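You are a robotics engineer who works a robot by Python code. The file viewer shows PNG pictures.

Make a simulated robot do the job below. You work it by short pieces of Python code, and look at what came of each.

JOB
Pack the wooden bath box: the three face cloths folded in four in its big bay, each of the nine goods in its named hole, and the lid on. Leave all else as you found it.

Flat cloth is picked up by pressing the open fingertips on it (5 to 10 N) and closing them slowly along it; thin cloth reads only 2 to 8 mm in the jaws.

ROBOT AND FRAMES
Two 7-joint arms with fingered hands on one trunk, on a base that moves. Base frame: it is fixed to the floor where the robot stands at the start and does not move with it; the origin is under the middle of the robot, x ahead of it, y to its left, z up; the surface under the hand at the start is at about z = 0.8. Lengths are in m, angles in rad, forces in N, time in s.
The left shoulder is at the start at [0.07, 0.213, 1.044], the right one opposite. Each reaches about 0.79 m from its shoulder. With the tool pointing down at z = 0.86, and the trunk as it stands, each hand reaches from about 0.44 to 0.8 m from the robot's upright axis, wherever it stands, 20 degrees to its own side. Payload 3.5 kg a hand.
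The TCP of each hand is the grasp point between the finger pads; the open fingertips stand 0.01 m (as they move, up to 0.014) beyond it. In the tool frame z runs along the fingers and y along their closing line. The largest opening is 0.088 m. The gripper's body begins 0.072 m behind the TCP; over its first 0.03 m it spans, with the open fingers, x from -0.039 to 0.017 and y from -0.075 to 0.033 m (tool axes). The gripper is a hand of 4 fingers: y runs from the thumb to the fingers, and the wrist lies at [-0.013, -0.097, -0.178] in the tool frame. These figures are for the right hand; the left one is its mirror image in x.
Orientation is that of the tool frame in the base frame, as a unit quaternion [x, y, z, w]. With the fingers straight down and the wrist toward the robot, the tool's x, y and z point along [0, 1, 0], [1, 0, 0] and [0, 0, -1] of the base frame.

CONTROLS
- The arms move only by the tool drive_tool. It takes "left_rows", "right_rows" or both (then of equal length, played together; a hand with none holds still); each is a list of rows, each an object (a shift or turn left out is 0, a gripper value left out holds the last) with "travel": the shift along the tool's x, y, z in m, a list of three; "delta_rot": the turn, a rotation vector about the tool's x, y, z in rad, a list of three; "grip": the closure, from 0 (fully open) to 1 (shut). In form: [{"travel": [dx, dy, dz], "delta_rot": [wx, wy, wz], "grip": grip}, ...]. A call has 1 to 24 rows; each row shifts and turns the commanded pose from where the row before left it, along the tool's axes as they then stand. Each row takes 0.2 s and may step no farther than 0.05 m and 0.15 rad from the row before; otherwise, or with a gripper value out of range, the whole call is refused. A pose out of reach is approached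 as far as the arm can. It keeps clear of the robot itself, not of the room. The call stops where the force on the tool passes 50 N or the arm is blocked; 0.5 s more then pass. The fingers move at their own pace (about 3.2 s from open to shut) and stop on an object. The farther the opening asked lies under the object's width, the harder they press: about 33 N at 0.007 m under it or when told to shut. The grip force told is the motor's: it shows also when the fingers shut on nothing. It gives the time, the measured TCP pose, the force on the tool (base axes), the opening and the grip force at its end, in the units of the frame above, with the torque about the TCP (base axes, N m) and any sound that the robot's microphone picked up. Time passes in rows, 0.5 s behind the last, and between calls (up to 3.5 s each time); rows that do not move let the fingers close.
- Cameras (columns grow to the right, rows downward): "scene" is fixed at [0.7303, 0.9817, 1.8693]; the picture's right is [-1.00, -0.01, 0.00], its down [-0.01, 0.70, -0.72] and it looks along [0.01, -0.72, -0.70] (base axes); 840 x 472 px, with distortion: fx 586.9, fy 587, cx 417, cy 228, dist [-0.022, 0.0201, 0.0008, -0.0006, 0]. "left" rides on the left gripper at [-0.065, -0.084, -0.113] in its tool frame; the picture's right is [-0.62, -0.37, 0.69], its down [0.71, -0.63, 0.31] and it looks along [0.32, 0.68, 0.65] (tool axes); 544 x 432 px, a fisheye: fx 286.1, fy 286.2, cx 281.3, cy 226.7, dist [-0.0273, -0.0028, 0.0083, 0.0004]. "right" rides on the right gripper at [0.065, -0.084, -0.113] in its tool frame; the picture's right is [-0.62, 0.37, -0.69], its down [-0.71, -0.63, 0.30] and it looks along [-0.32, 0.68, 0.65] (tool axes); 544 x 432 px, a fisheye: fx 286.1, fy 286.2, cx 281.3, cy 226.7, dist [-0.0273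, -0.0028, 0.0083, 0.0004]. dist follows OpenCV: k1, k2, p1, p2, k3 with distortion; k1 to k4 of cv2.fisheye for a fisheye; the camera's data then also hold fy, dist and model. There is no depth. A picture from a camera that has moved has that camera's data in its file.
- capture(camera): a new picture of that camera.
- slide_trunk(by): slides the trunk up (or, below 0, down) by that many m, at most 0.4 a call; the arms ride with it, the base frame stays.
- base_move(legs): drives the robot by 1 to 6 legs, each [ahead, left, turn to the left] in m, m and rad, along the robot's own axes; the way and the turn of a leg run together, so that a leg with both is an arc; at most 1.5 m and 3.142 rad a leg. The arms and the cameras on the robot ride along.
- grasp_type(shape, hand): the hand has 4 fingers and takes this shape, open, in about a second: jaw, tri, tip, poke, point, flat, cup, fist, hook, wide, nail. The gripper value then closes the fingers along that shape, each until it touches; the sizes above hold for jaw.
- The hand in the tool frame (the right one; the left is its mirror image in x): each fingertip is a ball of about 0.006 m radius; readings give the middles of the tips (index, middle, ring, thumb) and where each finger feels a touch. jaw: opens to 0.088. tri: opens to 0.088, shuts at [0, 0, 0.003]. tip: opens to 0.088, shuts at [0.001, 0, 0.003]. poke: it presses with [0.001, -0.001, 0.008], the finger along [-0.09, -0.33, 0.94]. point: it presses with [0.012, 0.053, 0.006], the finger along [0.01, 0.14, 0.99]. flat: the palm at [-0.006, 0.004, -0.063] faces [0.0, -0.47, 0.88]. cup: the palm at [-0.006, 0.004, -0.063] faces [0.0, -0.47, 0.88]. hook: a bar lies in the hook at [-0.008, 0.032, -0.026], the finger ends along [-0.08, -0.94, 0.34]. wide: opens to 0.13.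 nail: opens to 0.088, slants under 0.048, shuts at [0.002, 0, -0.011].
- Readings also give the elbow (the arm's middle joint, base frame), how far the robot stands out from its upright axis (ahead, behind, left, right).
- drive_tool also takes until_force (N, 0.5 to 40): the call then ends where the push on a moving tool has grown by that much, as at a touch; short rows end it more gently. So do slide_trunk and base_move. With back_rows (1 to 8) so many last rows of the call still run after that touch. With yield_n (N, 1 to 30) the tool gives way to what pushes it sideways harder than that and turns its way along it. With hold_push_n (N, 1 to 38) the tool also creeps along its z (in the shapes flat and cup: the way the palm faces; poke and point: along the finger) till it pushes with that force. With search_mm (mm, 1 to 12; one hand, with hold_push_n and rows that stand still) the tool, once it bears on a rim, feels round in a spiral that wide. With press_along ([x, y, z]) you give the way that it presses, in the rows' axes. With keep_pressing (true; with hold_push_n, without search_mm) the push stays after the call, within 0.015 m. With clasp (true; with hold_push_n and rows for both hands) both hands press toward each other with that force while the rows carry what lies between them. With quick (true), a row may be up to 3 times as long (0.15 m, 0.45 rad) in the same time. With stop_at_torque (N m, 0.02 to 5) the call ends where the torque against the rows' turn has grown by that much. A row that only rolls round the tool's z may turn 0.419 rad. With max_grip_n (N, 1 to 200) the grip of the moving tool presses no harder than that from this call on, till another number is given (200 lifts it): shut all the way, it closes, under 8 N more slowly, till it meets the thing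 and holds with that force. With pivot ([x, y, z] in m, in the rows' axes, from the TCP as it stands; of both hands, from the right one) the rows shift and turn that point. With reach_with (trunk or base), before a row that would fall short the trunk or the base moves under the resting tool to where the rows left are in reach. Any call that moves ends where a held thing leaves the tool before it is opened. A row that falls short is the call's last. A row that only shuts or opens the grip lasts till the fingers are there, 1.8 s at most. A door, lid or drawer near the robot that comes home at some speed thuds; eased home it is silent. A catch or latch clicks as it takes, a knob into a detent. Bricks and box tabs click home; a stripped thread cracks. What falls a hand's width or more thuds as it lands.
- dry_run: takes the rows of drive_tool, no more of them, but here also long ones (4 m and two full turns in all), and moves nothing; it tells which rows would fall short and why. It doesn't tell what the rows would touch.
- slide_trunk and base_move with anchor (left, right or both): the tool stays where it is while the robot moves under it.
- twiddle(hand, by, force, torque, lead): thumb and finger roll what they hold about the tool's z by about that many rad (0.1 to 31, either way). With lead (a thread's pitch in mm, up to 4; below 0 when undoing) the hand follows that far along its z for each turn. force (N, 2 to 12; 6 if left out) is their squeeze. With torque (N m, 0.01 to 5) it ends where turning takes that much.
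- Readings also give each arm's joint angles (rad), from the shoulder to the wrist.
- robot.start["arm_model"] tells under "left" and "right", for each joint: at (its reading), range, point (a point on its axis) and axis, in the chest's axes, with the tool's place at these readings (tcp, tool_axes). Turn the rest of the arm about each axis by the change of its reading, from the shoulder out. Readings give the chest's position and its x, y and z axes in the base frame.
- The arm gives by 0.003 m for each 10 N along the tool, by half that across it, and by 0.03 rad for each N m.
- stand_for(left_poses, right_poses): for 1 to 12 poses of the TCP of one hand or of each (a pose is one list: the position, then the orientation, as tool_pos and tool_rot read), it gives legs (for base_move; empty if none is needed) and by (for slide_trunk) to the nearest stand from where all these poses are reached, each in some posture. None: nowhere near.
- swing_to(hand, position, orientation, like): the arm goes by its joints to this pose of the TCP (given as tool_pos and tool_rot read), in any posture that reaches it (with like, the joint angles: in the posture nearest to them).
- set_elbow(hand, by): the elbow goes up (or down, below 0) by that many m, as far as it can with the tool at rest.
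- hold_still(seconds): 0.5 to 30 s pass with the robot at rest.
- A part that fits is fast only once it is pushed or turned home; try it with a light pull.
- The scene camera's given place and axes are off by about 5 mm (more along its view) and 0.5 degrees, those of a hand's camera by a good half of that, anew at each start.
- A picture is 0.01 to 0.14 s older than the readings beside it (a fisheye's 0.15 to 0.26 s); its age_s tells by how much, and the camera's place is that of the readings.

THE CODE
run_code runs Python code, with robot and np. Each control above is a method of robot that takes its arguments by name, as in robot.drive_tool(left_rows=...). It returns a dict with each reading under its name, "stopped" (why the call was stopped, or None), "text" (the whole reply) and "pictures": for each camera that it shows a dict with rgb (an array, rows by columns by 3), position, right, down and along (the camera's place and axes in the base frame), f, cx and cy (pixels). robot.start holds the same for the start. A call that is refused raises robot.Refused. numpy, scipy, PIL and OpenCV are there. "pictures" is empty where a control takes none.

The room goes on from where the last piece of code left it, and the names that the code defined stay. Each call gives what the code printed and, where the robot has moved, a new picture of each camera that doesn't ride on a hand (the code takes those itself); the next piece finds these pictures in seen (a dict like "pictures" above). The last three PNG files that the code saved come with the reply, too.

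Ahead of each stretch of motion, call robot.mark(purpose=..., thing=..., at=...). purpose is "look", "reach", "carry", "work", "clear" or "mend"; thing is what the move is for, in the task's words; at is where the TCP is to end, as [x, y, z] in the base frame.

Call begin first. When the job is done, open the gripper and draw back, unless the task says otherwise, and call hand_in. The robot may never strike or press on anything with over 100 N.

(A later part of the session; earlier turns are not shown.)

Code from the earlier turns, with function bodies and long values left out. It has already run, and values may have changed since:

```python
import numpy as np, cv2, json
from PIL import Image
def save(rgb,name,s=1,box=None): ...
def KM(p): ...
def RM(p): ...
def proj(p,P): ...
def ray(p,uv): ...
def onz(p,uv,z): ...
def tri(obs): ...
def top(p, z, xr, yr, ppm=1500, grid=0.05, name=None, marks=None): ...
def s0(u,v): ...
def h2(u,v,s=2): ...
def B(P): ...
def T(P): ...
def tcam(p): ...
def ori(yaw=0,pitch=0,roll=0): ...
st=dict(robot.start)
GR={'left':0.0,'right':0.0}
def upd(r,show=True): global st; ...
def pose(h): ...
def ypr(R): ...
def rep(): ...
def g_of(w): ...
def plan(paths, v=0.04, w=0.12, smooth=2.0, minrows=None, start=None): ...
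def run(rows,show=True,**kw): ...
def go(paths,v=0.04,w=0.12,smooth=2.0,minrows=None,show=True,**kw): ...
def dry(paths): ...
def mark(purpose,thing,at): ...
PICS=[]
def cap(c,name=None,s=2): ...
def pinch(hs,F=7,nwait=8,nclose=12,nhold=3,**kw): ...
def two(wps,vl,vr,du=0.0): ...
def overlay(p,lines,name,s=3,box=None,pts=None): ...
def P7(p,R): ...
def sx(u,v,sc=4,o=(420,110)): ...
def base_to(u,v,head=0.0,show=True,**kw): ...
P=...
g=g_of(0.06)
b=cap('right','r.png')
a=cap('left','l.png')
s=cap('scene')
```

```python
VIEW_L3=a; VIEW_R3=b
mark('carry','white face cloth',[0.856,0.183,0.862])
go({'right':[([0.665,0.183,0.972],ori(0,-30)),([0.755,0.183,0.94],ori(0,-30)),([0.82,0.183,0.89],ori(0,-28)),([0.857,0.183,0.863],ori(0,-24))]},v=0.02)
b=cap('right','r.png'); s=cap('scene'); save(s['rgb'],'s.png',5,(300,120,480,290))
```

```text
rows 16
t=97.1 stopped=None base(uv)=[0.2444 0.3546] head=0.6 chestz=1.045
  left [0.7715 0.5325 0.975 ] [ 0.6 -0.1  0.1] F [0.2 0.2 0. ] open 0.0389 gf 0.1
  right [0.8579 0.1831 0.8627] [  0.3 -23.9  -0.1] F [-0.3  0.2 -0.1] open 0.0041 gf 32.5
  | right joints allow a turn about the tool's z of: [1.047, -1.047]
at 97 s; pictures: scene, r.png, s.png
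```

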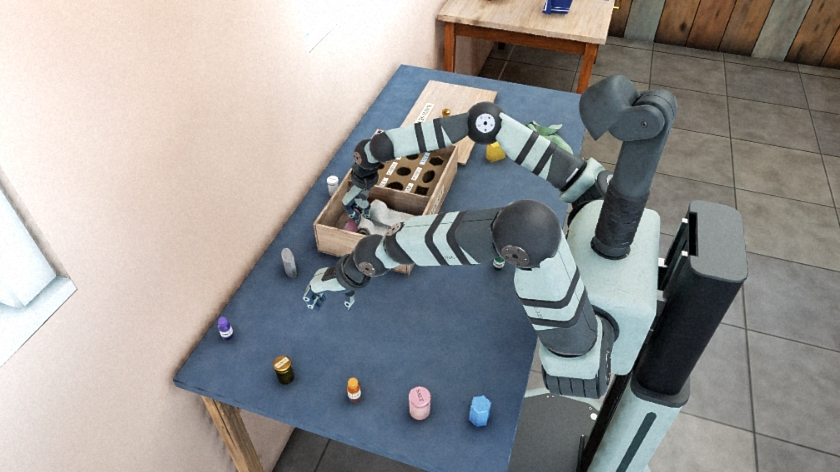

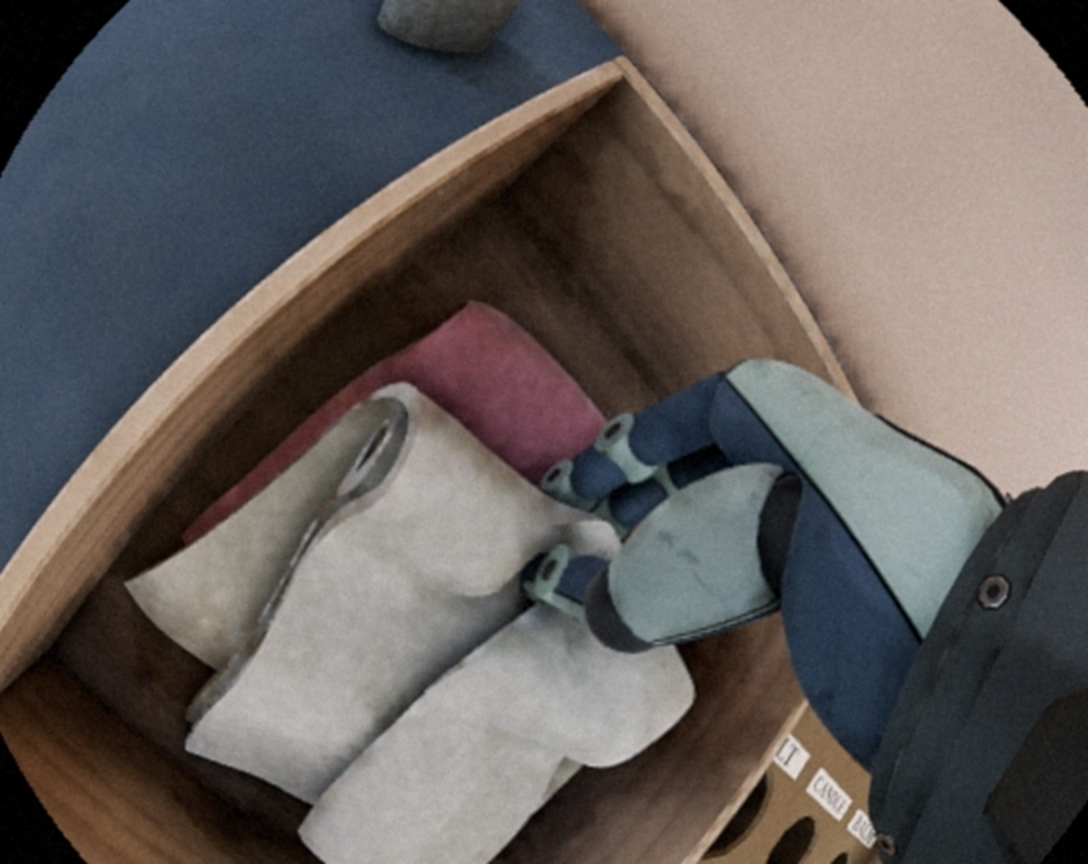

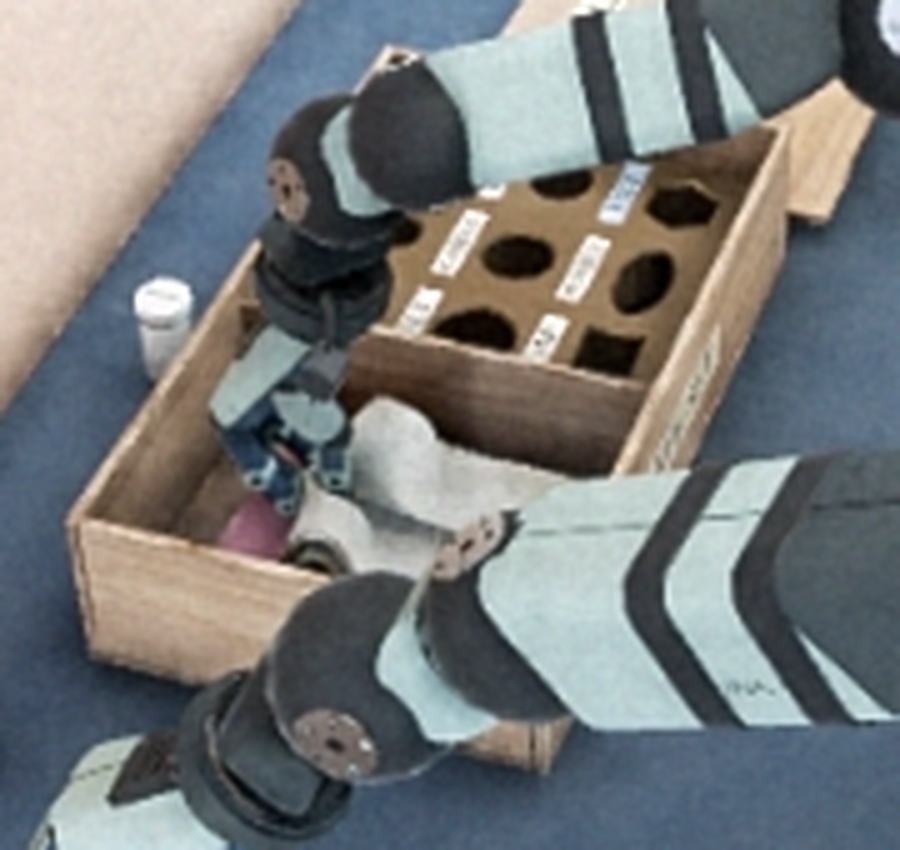

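```python
top(b,0.84,(0.68,1.0),(0.04,0.32),2500,name='t0.png')
mark('clear','white face cloth',[0.85,0.18,0.95])
g=g_of(0.036)
go({'right':[([0.861,0.183,0.861],ori(0,-18),g),([0.868,0.183,0.91],ori(0,-12),g),([0.86,0.165,0.95],ori(0,-8),g)]},v=0.03,minrows=[7,2,2],smooth=1.5)
b=cap('right','r.png')
top(b,0.84,(0.68,1.0),(0.04,0.32),2500,name='t.png')
```

```text
rows 13
t=100.2 stopped=None base(uv)=[0.2444 0.3546] head=0.6 chestz=1.045
  left [0.7718 0.5322 0.9751] [ 0.6 -0.1  0.1] F [-0.   0.1  0. ] open 0.0389 gf 0.1
  right [0.8602 0.1651 0.9497] [-0.3 -8.3  0.2] F [ 0.1  0.  -0.5] open 0.0348 gf 0.1
  | right joints allow a turn about the tool's z of: [1.047, -1.396]
at 100 s; pictures: scene, t0.png, r.png, t.png
```

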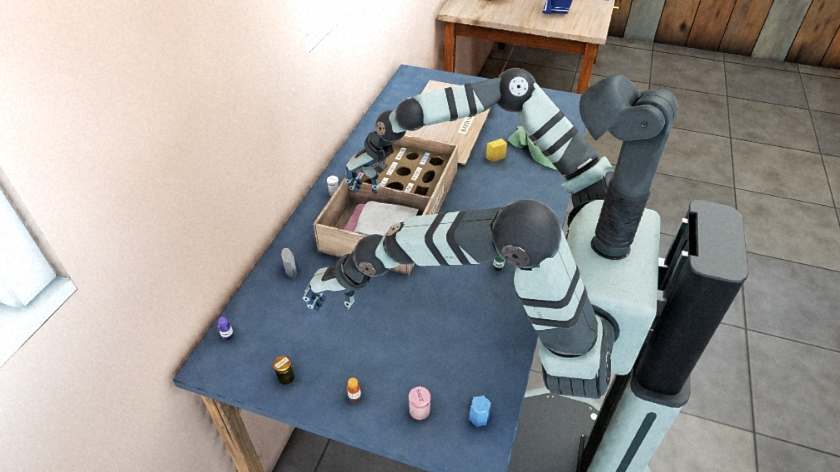

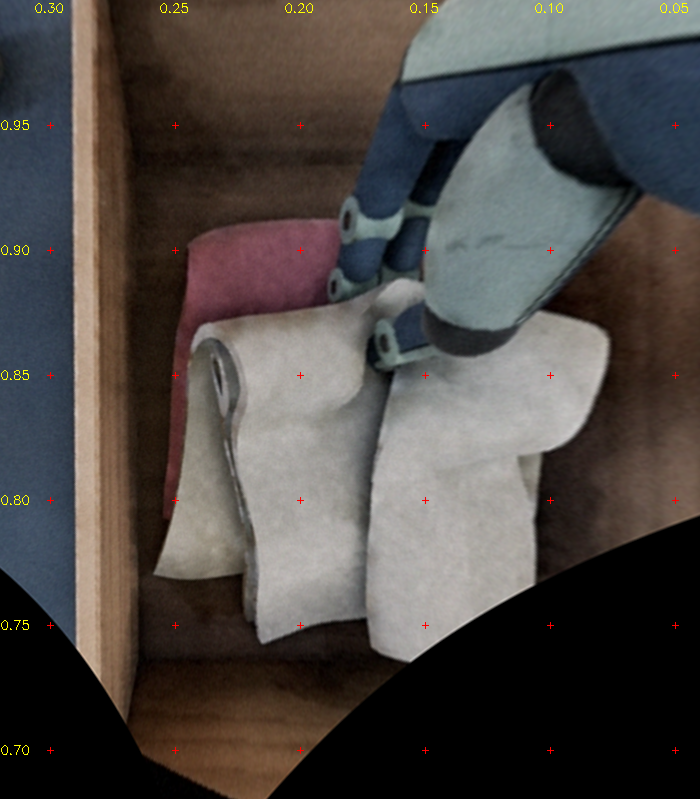

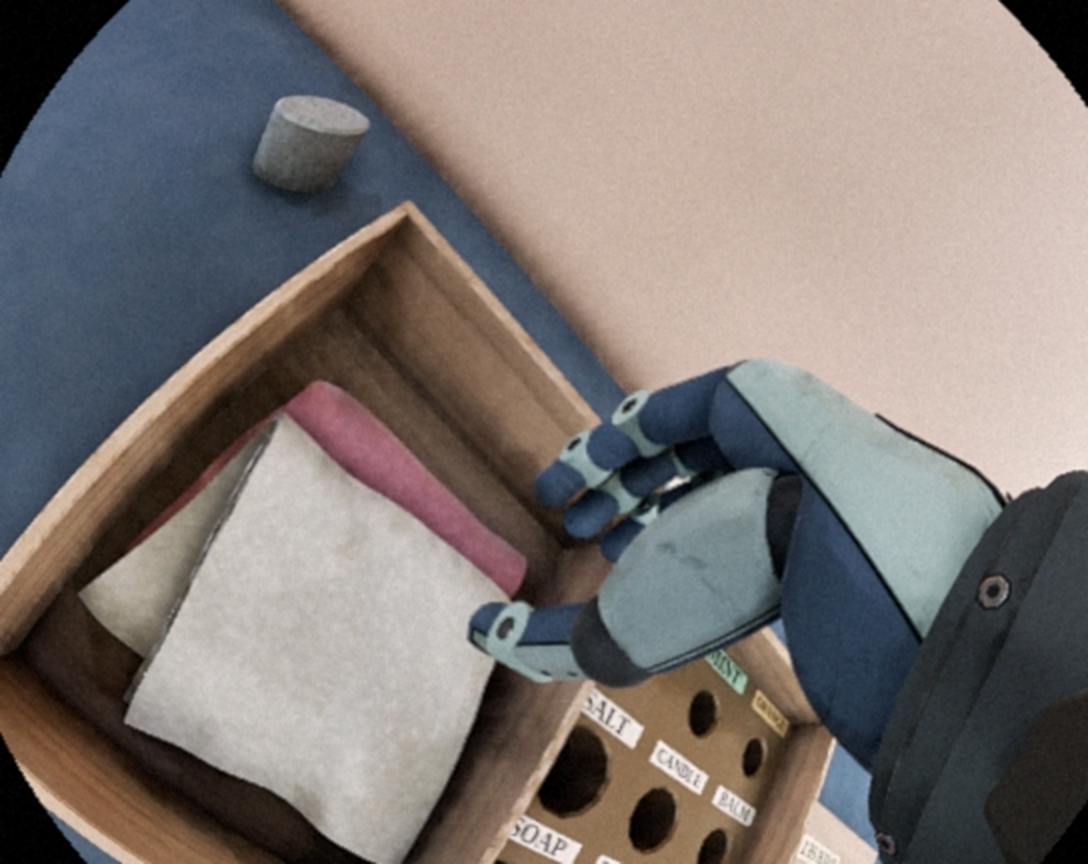

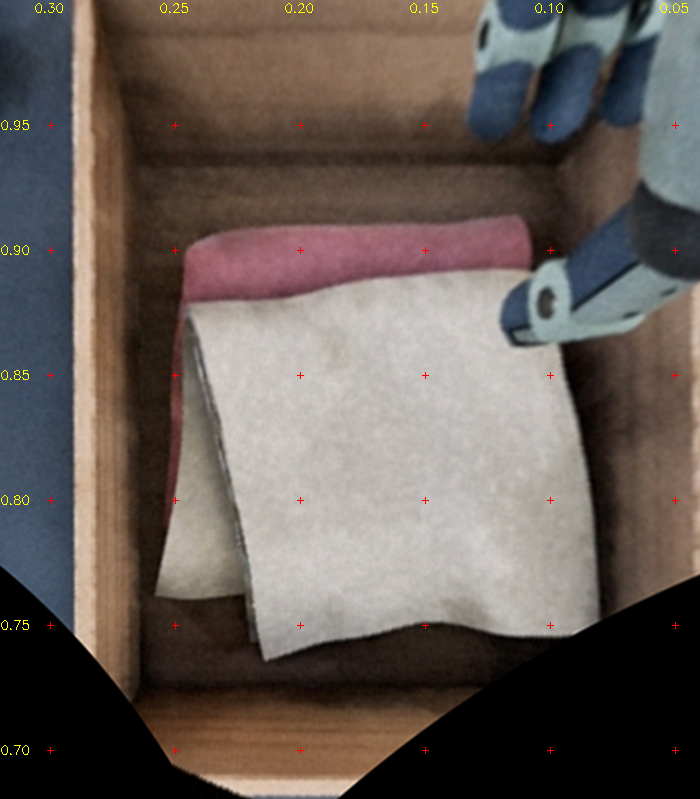

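```python
i1=top(VIEW_R3,0.83,(0.70,0.97),(0.06,0.30),2500); i2=top(b,0.83,(0.70,0.97),(0.06,0.30),2500)
def gam(im,g=0.6): return (255*(im/255.)**g).astype(np.uint8)
Image.fromarray(gam(np.hstack([i1,i2]))).save('t.png')
save(gam(b['rgb']),'r.png',4,(0,160,300,432))
print(b['position'],VIEW_R3['position'])
s=cap('scene'); save(s['rgb'],'s.png',8,(320,175,440,265))
```

```text
[0.7939 0.2306 1.0747] [0.6522 0.2509 1.1622]
at 100 s; pictures: t.png, r.png, s.png
```

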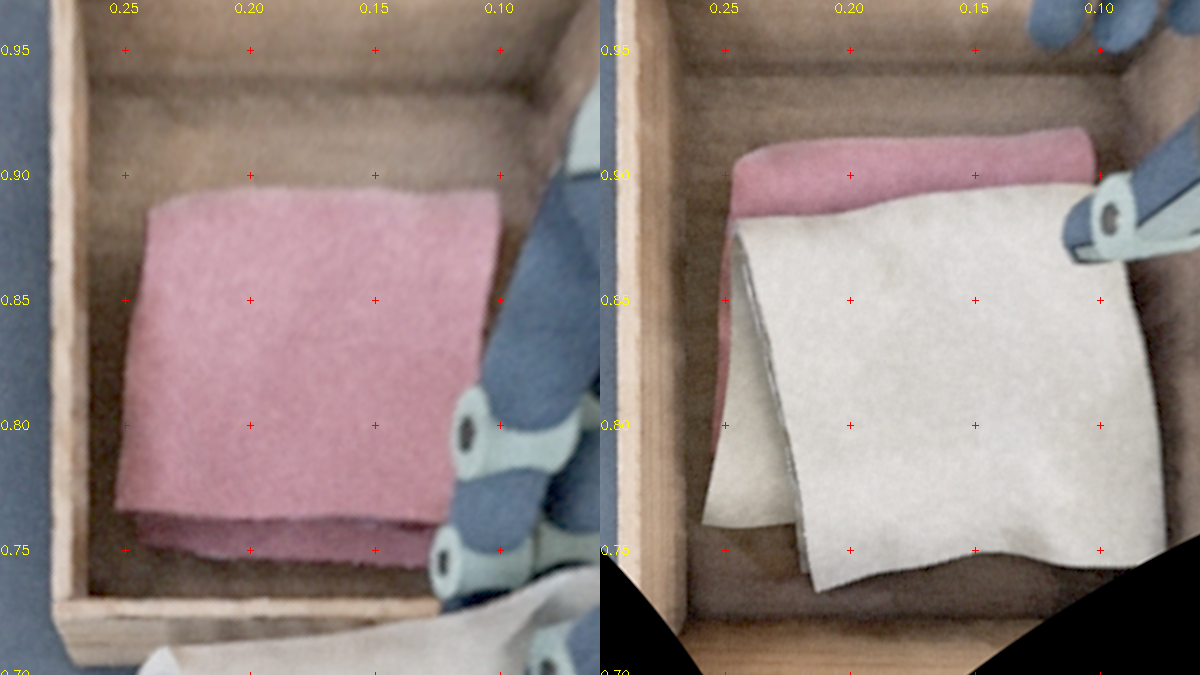

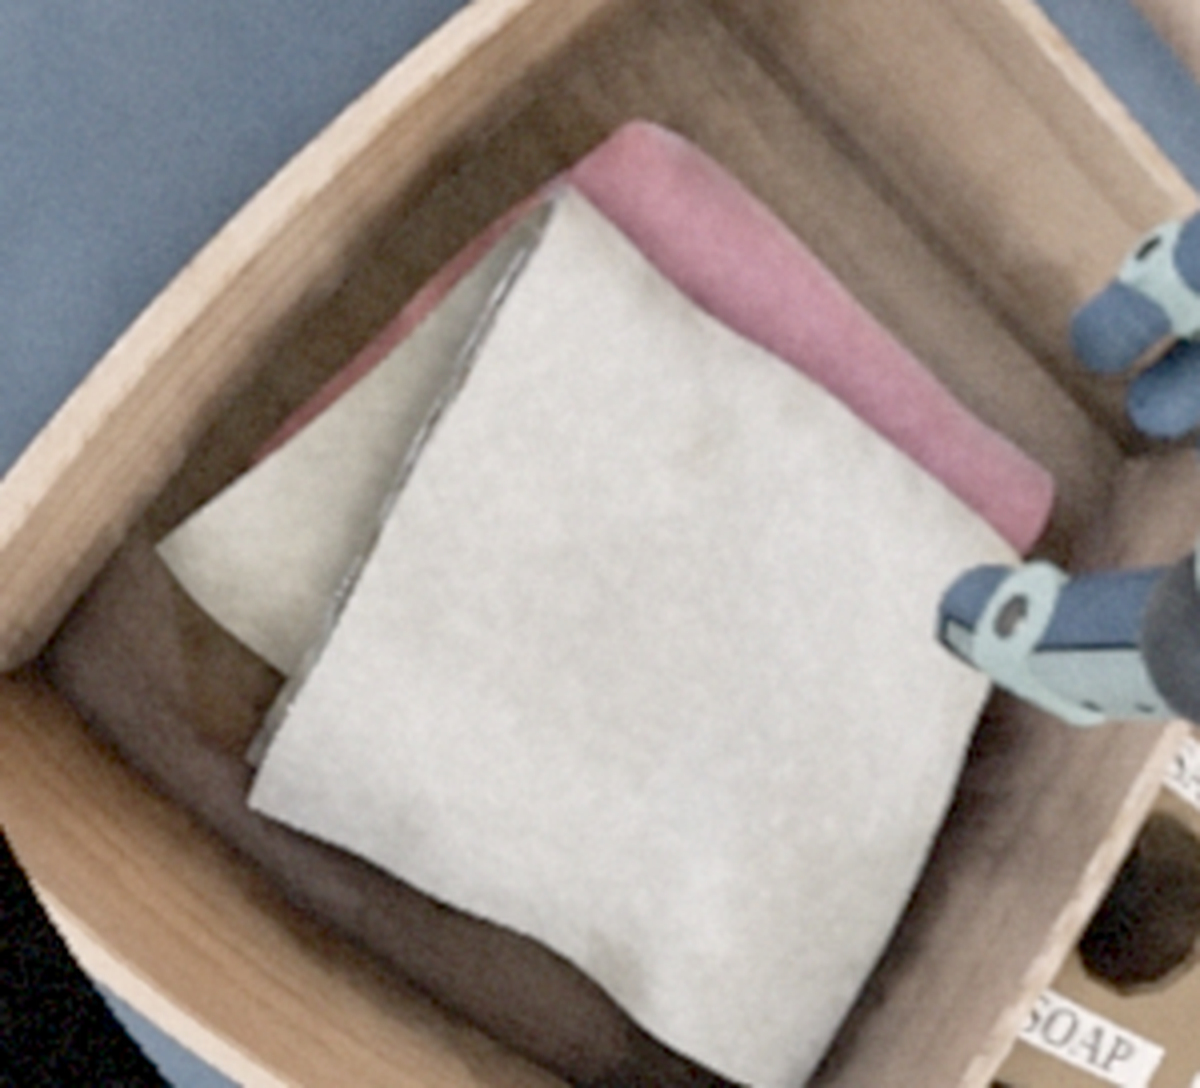

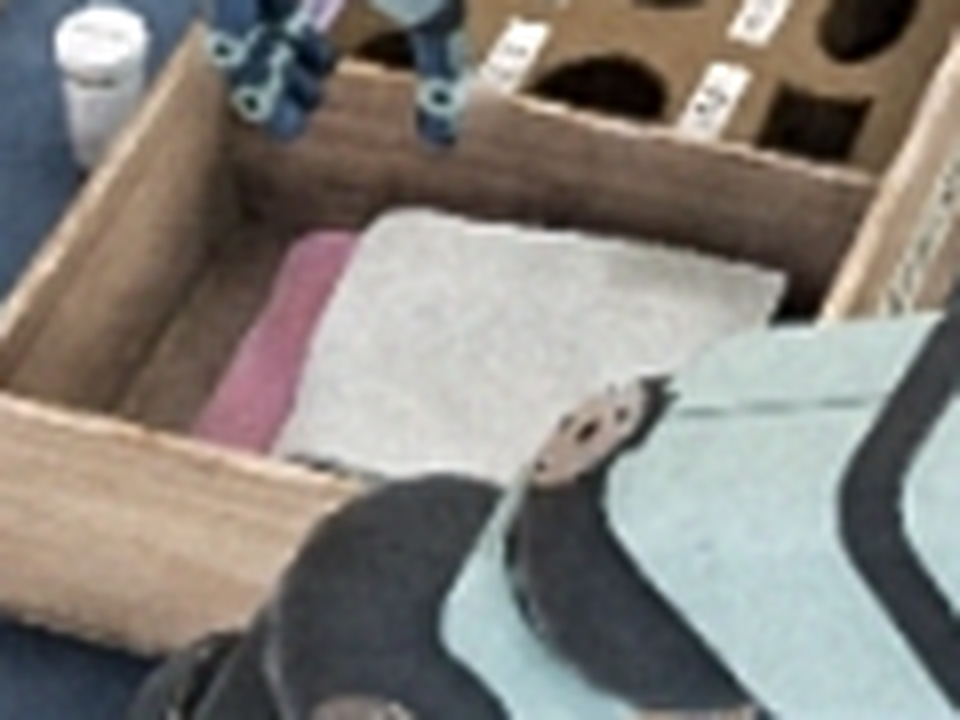

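```python
W1=b
dry({'right':[([0.77,0.19,0.93],ori(80)),([0.757,0.193,0.82],ori(90)),([0.77,0.225,0.86],ori(100,8))]})
mark('mend','white face cloth',[0.757,0.193,0.865])
r=upd(robot.grasp_type(shape='tip',hand='right')); GR['right']=0.0
print(st['right_fingertips'])
g=g_of(0.03)
go({'right':[([0.775,0.19,0.925],ori(85),g),([0.76,0.192,0.87],ori(90),g)]},v=[0.03,0.02],w=0.13)
print(st['right_fingertips'])
b=cap('right'); save(gam(b['rgb']),'r.png',2)
top(b,0.825,(0.70,0.92),(0.06,0.30),3000,name='t.png',grid=0.02)
```

```text
every row is in reach
right fingertips at the last pose, as now bent (base frame): [[0.8, 0.0, 0.86], [0.814, -0.001, 0.859], [0.828, -0.004, 0.863], [0.799, -0.048, 0.853]]
t=101.1 stopped=None base(uv)=[0.2444 0.3546] head=0.6 chestz=1.045
  left [0.7716 0.5322 0.9751] [ 0.6 -0.1  0.1] F [0.  0.2 0. ] open 0.0389 gf 0.1
  right [0.8602 0.1651 0.9495] [-0.3 -8.3  0.2] F [ 0.1  0.  -0.4] open 0.0799 gf 0.0
[[-0.0003, 0.0462, 0.0028], [-0.0076, -0.0033, -0.0384], [-0.0211, -0.0056, -0.0446], [0.0003, -0.0498, 0.0007]]
rows 17
t=105.4 stopped=None base(uv)=[0.2444 0.3546] head=0.6 chestz=1.046
  left [0.7715 0.5318 0.9752] [ 0.6 -0.1  0.1] F [-0.1 -0.  -0.2] open 0.0389 gf 0.0
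  right [0.7605 0.1916 0.8701] [89.9 -0.2 -0.1] F [ 0.2 -0.2 -0.5] open 0.0311 gf 0.0
  | right joints allow a turn about the tool's z of: [3.491, -2.269]
[[-0.0001, 0.0211, 0.003], [-0.0068, -0.003, -0.0386], [-0.021, -0.0067, -0.0461], [0.0001, -0.0219, 0.0022]]
at 105 s; pictures: scene, r.png, t.png
```

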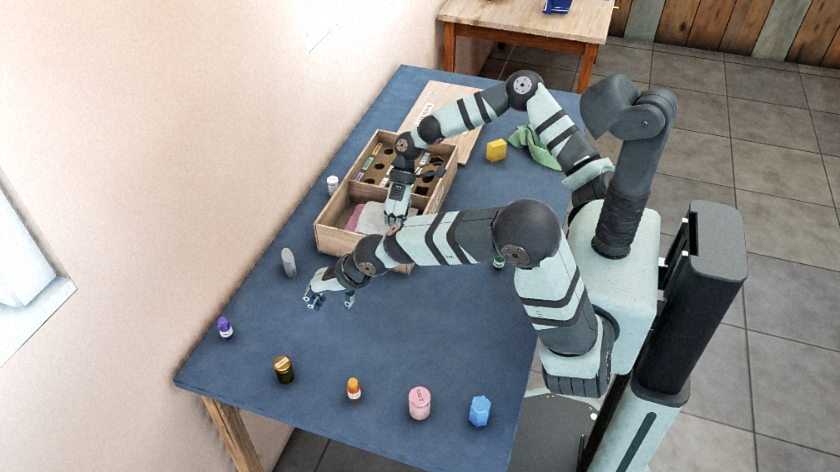

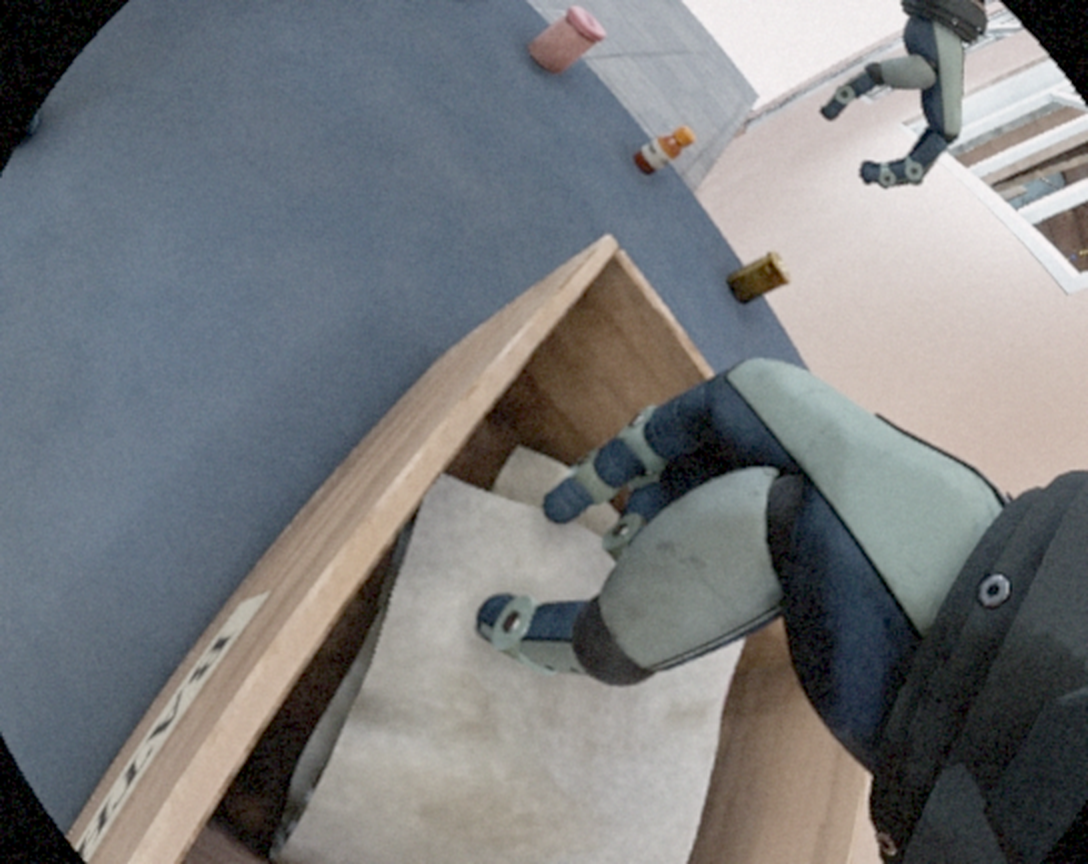

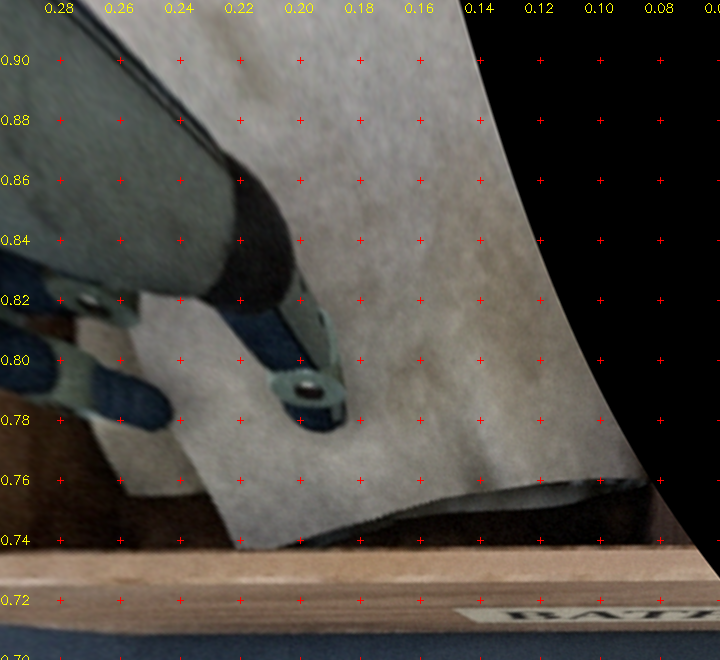

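```python
W2=b
print('L1',tri([(W1,h2(125,720)),(W2,h2(443,474))]))
print('L4',tri([(W1,h2(78,594)),(W2,h2(519,446))]))
print('L1 right',tri([(s,sx(785,272,8,(320,175))),(W2,h2(273,858))]))
print('rim corner',tri([(W2,h2(610,236)),(VIEW_R3,h2(366,307))]))
for z in [0.825,0.835,0.845]:
    print(z,[onz(W2,h2(*uv),z)[:2] for uv in [(421,503),(378,640),(330,760)]],[onz(W1,h2(*uv),z)[:2] for uv in [(190,750),(265,785)]])
print(proj(W2,W2['tool'][0]+W2['tool'][1].apply(np.array(st['right_fingertips'])))*2)
```

```text
L1 (array([0.7354, 0.2141, 0.8348]), [0.00033716238089352756, 0.0003371623808937159])
L4 (array([0.7583, 0.2607, 0.8204]), [0.0012649523436807125, 0.0012649523436809515])
L1 right (array([0.7529, 0.0876, 0.8428]), [0.00039370004480901053, 0.00039370004480926017])
rim corner (array([0.7106, 0.2733, 0.903 ]), [0.00013602053397801368, 0.00013602053397815766])
0.825 [array([0.7378, 0.2065]), array([0.7519, 0.1602]), array([0.7592, 0.1206])] [array([0.7418, 0.1842]), array([0.7491, 0.149 ])]
0.835 [array([0.7351, 0.2003]), array([0.7483, 0.1569]), array([0.7551, 0.1198])] [array([0.7438, 0.1861]), array([0.7509, 0.1523])]
0.845 [array([0.7323, 0.1941]), array([0.7447, 0.1536]), array([0.7511, 0.119 ])] [array([0.7459, 0.1879]), array([0.7527, 0.1555])]
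[[557.3589 507.5273]
 [661.6292 555.7215]
 [716.0899 599.348 ]
 [495.7864 622.9707]]
at 105 s; pictures: none, as the robot has not moved
```

```python
mark('mend','white face cloth',[0.748,0.215,0.826])
go({'right':[([0.749,0.214,0.85],ori(97)),([0.749,0.214,0.826],ori(97))]},v=0.01,smooth=1,until_force=3)
print(st['right_fingertips'])
b=cap('right'); save(gam(b['rgb']),'r.png',4,(150,130,420,380))
```

```text
rows 7
t=108.4 stopped=stopped in row 7 (right hand): the force on the tool changed by as much as was asked; the commanded pose now lies on the row's line, as far along as the tool got base(uv)=[0.2444 0.3546] head=0.6 chestz=1.046
  left [0.7715 0.5321 0.975 ] [ 0.6 -0.1  0.1] F [-0.1  0.2 -0.1] open 0.0389 gf 0.1
  right [0.7496 0.2152 0.8326] [97.   0.  -0.3] F [ 0.4 -0.1  2.3] open 0.0292 gf 0.3
  | right joints allow a turn about the tool's z of: [3.665, -2.094] | stopped in row 7 (right hand): the force on the tool changed by as much as was asked; the commanded pose now lies on the row's line, as far along as the tool got
[[-0.0001, 0.0211, 0.003], [-0.0068, -0.003, -0.0386], [-0.021, -0.0067, -0.0461], [0.0003, -0.0223, 0.0033]]
at 108 s; pictures: scene, r.png
```

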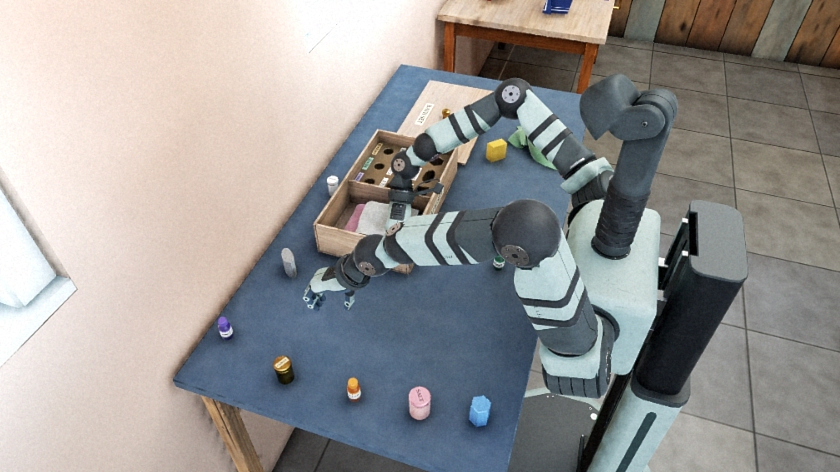

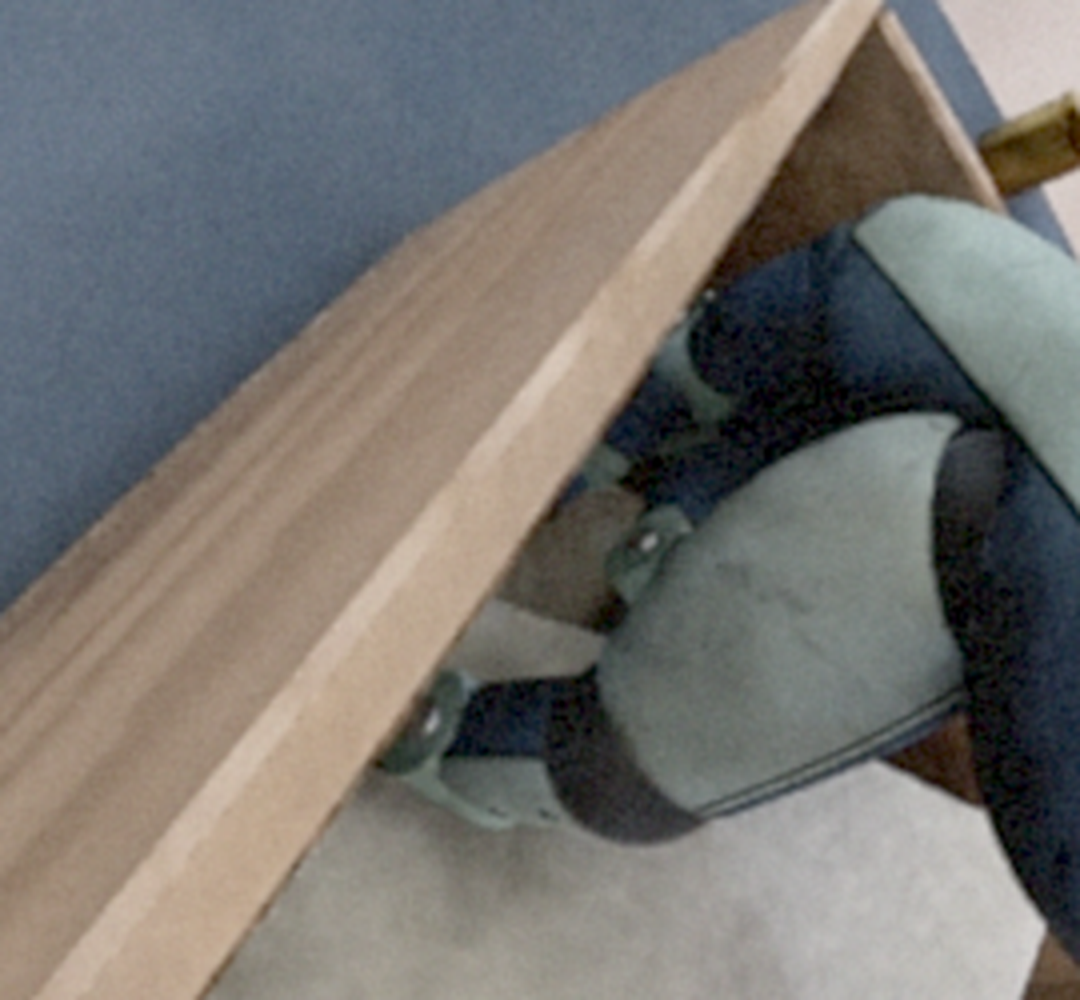

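```python
r=pinch(['right'],F=3,nwait=1,nclose=7,nhold=2)
print(st['right_fingertips'])
go({'right':[([0.755,0.22,0.868],ori(97,8))]},v=0.012,smooth=1)
print(st['right_fingertips'])
b=cap('right'); save(gam(b['rgb']),'r.png',3,(80,100,420,432))
s=cap('scene'); save(s['rgb'],'s.png',8,(320,175,440,265))
```

```text
rows 10
t=113.3 stopped=None base(uv)=[0.2444 0.3546] head=0.6 chestz=1.046
  left [0.7714 0.5319 0.9753] [ 0.6 -0.1  0.1] F [-0.1  0.3 -0.2] open 0.0389 gf 0.1
  right [0.7486 0.214  0.8296] [96.9  0.1 -0.3] F [-0.1 -0.4  2.5] open 0.0078 gf 32.9
  | left_mean force: [0.01, 0.16, -0.11] | right_mean force: [-0.05, -0.14, 2.35] | right joints allow a turn about the tool's z of: [3.665, -2.094]
[[0.0007, 0.0067, 0.002], [-0.0074, -0.0025, -0.0493], [-0.021, -0.0035, -0.0547], [0.0005, -0.0058, 0.0013]]
rows 5
t=114.7 stopped=None base(uv)=[0.2444 0.3546] head=0.6 chestz=1.046
  left [0.7715 0.5318 0.9752] [ 0.6 -0.1  0.1] F [-0.1  0.4 -0.3] open 0.0389 gf 0.1
  right [0.7552 0.2205 0.867 ] [97.4  8.   0.3] F [-0.3  0.  -0.3] open 0.0078 gf 32.6
  | right joints allow a turn about the tool's z of: [3.665, -2.269]
[[0.0007, 0.0067, 0.002], [-0.0074, -0.0025, -0.0493], [-0.021, -0.0035, -0.0547], [-0.0002, -0.005, 0.0011]]
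at 115 s; pictures: scene, r.png, s.png
```

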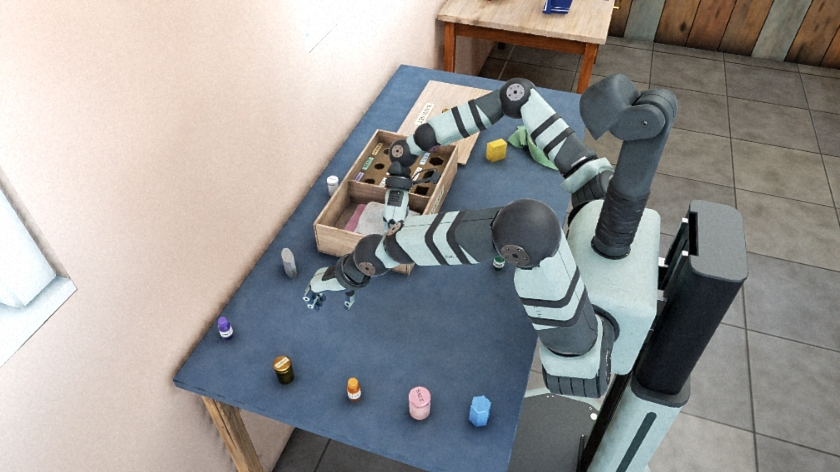

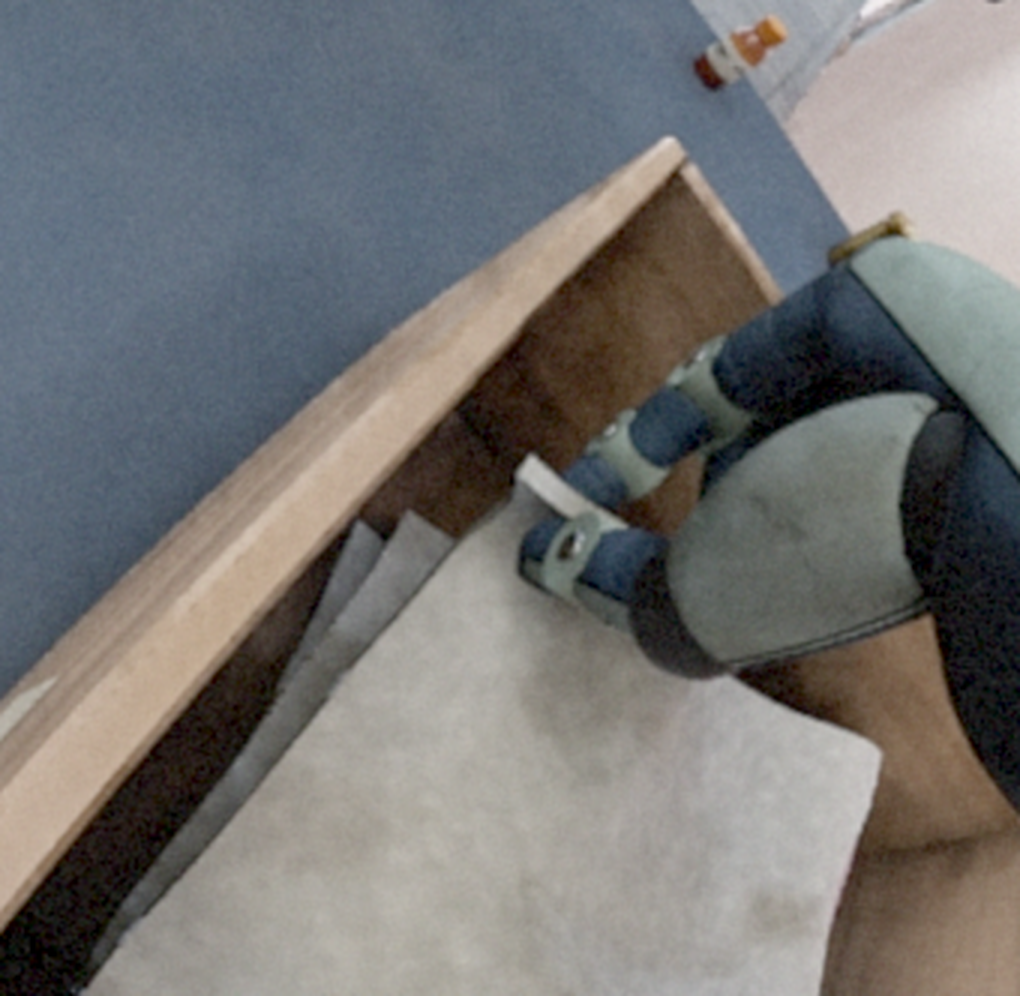

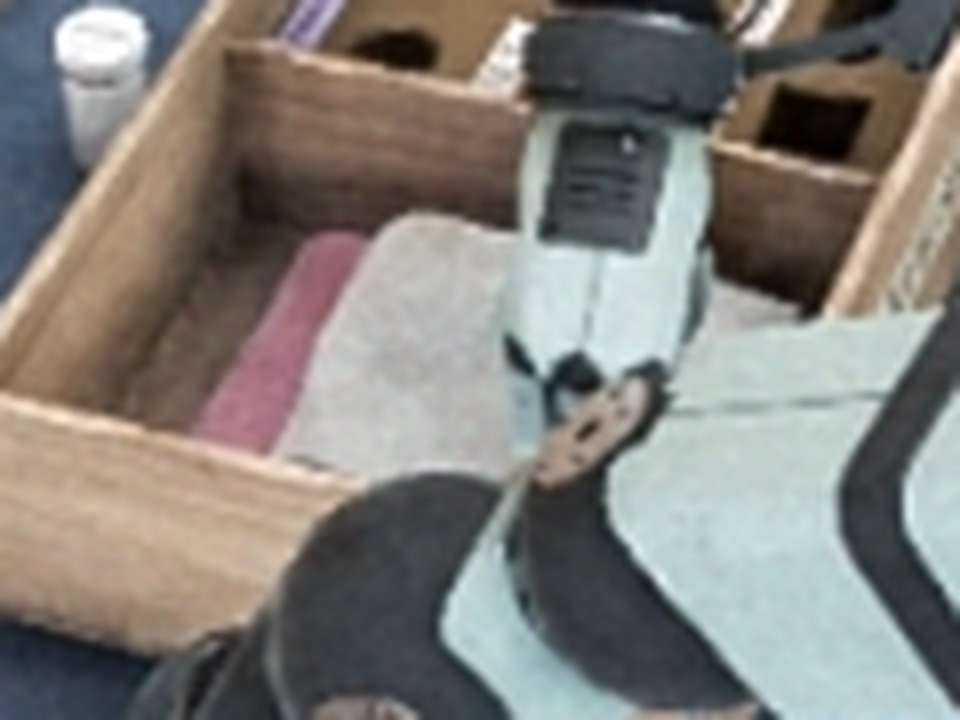

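```python
W3=b
for n,uv in [('L2',(410,510)),('L3',(360,520)),('L1',(530,455))]:
    print(n,[onz(W3,sx(*uv,3,(80,100)),z) for z in [0.818,0.826,0.834,0.875]])
Image.fromarray(gam(top(W3,0.826,(0.70,0.92),(0.06,0.30),3000,grid=0.02))).save('t.png')
```

```text
L2 [array([0.7428, 0.2378, 0.818 ]), array([0.7407, 0.2312, 0.826 ]), array([0.7386, 0.2246, 0.834 ]), array([0.7279, 0.1909, 0.875 ])]
L3 [array([0.7356, 0.225 , 0.818 ]), array([0.7339, 0.219 , 0.826 ]), array([0.7322, 0.2131, 0.834 ]), array([0.7235, 0.1829, 0.875 ])]
L1 [array([0.7582, 0.2822, 0.818 ]), array([0.7553, 0.2733, 0.826 ]), array([0.7524, 0.2643, 0.834 ]), array([0.7375, 0.2184, 0.875 ])]
at 115 s; pictures: t.png
```

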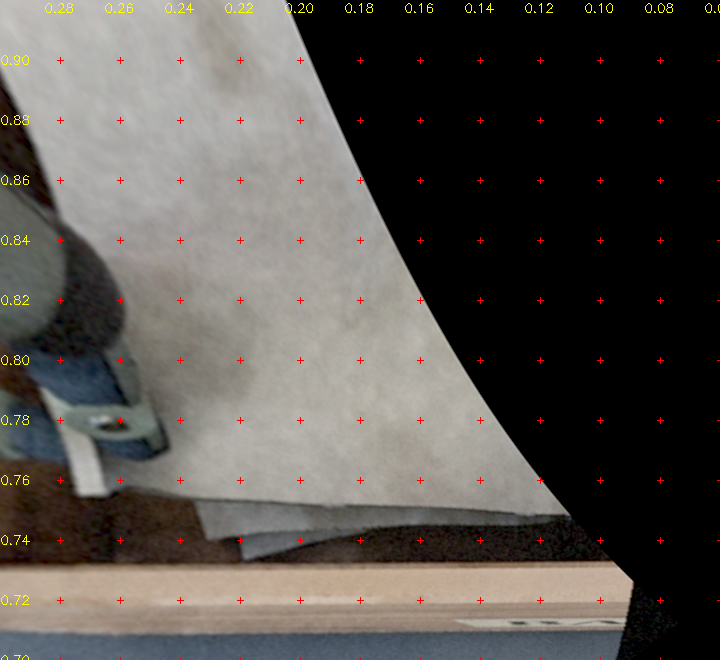

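```python
mark('mend','white face cloth',[0.762,0.233,0.848])
g=g_of(0.016)
go({'right':[([0.762,0.233,0.862],ori(97,12)),([0.762,0.233,0.847],ori(97,14)),([0.762,0.233,0.849],ori(97,14),g),([0.765,0.228,0.90],ori(95,10),g),([0.78,0.19,0.96],ori(60,0),g_of(0.04))]},v=[0.012,0.012,0.02,0.025,0.035],minrows=[1,1,4,1,1],smooth=1)
b=cap('right'); save(gam(b['rgb']),'r.png',2)
Image.fromarray(gam(top(b,0.83,(0.70,0.97),(0.06,0.30),3000,grid=0.02))).save('t.png')
```

```text
rows 15
t=118.3 stopped=None base(uv)=[0.2444 0.3546] head=0.6 chestz=1.046
  left [0.7716 0.532  0.9751] [ 0.6 -0.1  0.1] F [-0.2  0.3 -0.1] open 0.0389 gf 0.1
  right [0.7802 0.1898 0.9594] [59.9 -0.1 -0. ] F [-0.2 -0.1 -0.2] open 0.0389 gf 0.1
  | right joints allow a turn about the tool's z of: [2.618, -3.316]
at 118 s; pictures: scene, r.png, t.png
```

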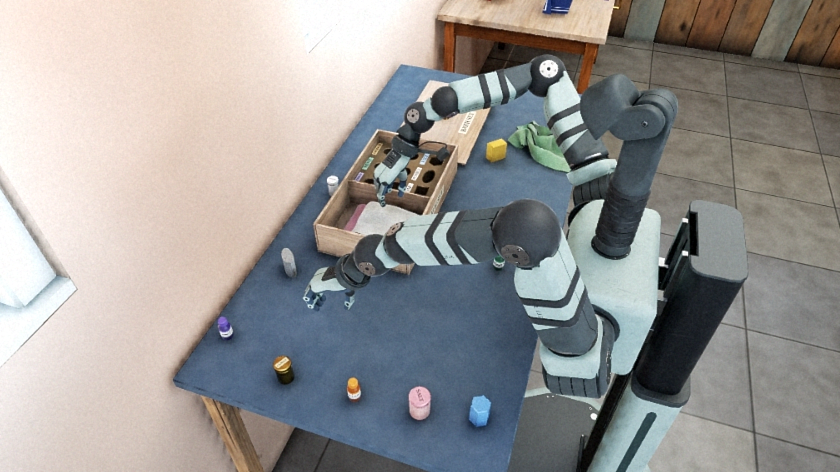

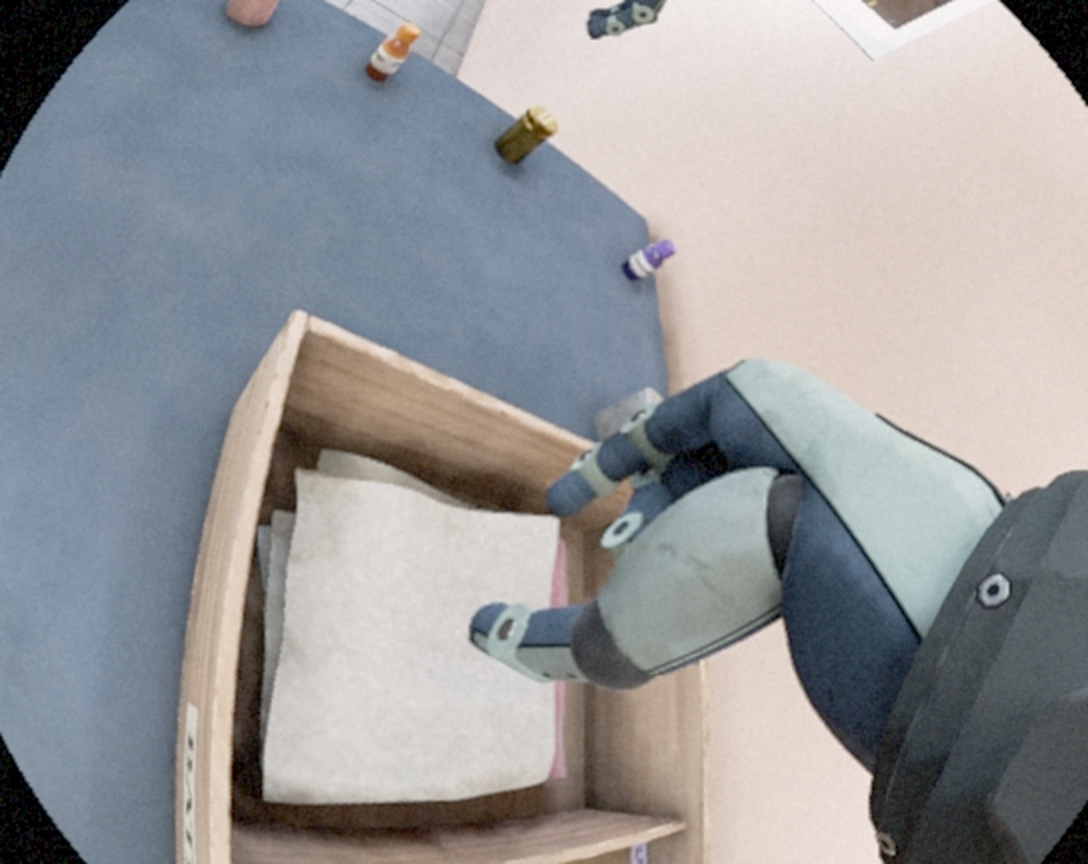

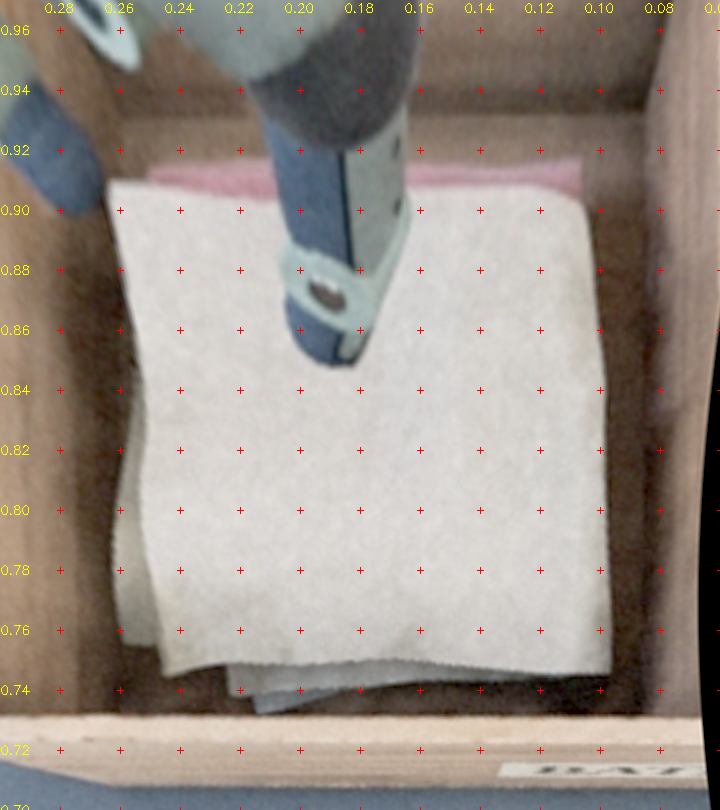

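```python
for i,p in enumerate(PICS): print(i,p['cam'],p['position'],end=' | ')
ss=[p for p in PICS if p['cam']=='scene']
save(seen['scene']['rgb'],'x.png')
save(ss[1]['rgb'],'s.png',12,(500,112,585,180))
save(PICS[7]['rgb'],'r.png',7,(225,305,385,432))
```

```text
0 left [0.4687 0.0358 1.0636] | 1 right [ 0.3523 -0.1673  1.0942] | 2 left [0.4641 0.0418 0.9409] | 3 right [ 0.4637 -0.0365  0.9422] | 4 left [0.4642 0.0415 0.9221] | 5 right [ 0.4635 -0.0358  0.9313] | 6 left [0.3834 0.0226 1.0849] | 7 right [ 0.3818 -0.0509  1.0927] | 8 scene [0.3912 1.1593 1.8693] | 9 left [0.6041 0.0231 0.9688] | 10 right [ 0.6031 -0.0521  0.9743] | 11 scene [0.3912 1.1593 1.8693] | 12 left [0.4962 0.0747 1.0635] | 13 right [ 0.4684 -0.0764  1.0429] | 14 scene [0.3912 1.1593 1.8693] | 15 left [0.5006 0.0748 0.9248] | 16 right [ 0.4257 -0.1346  1.099 ] | 17 scene [0.3912 1.1593 1.8693] | 18 left [0.4681 0.0955 1.1624] | 19 right [ 0.4262 -0.1346  1.099 ] | 20 scene [0.3912 1.1593 1.8693] | 21 left [0.6537 0.1102 1.1558] | 22 right [ 0.6773 -0.1328  1.0988] | 23 scene [0.3912 1.1593 1.8693] | 24 left [0.8349 0.1101 0.9722] | 25 right [ 0.677 -0.133  1.099] | 26 scene [0.3912 1.1593 1.8693] | 27 left [0.7366 0.0851 1.099 ] | 28 scene [0.3912 1.1593 1.8693] | 29 left [0.5195 0.4392 1.0985] | 30 right [0.4605 0.2211 1.098 ] | 31 left [0.4615 0.388  0.9216] | 32 right [0.4568 0.3148 0.9298] | 33 left [0.604  0.4058 0.9631] | 34 right [0.606  0.3311 0.9707] | 35 scene [0.3912 1.1593 1.8693] | 36 left [0.4764 0.4644 1.0891] | 37 right [0.4619 0.3052 1.0419] | 38 scene [0.3912 1.1593 1.8693] | 39 right [0.4973 0.2868 0.9331] | 40 scene [0.3912 1.1593 1.8693] | 41 right [0.6522 0.2509 1.1622] | 42 left [0.6884 0.4662 1.0888] | 43 scene [0.3912 1.1593 1.8693] | 44 right [0.8264 0.2484 1.0005] | 45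 scene [0.3912 1.1593 1.8693] | 46 right [0.7939 0.2306 1.0747] | 47 scene [0.3912 1.1593 1.8693] | 48 right [0.6946 0.1083 0.9837] | 49 right [0.6941 0.1244 0.9456] | 50 right [0.7037 0.1143 0.968 ] | 51 scene [0.3912 1.1593 1.8693] | 52 right [0.6816 0.1504 1.073 ] |
at 118 s; pictures: x.png, s.png, r.png
```

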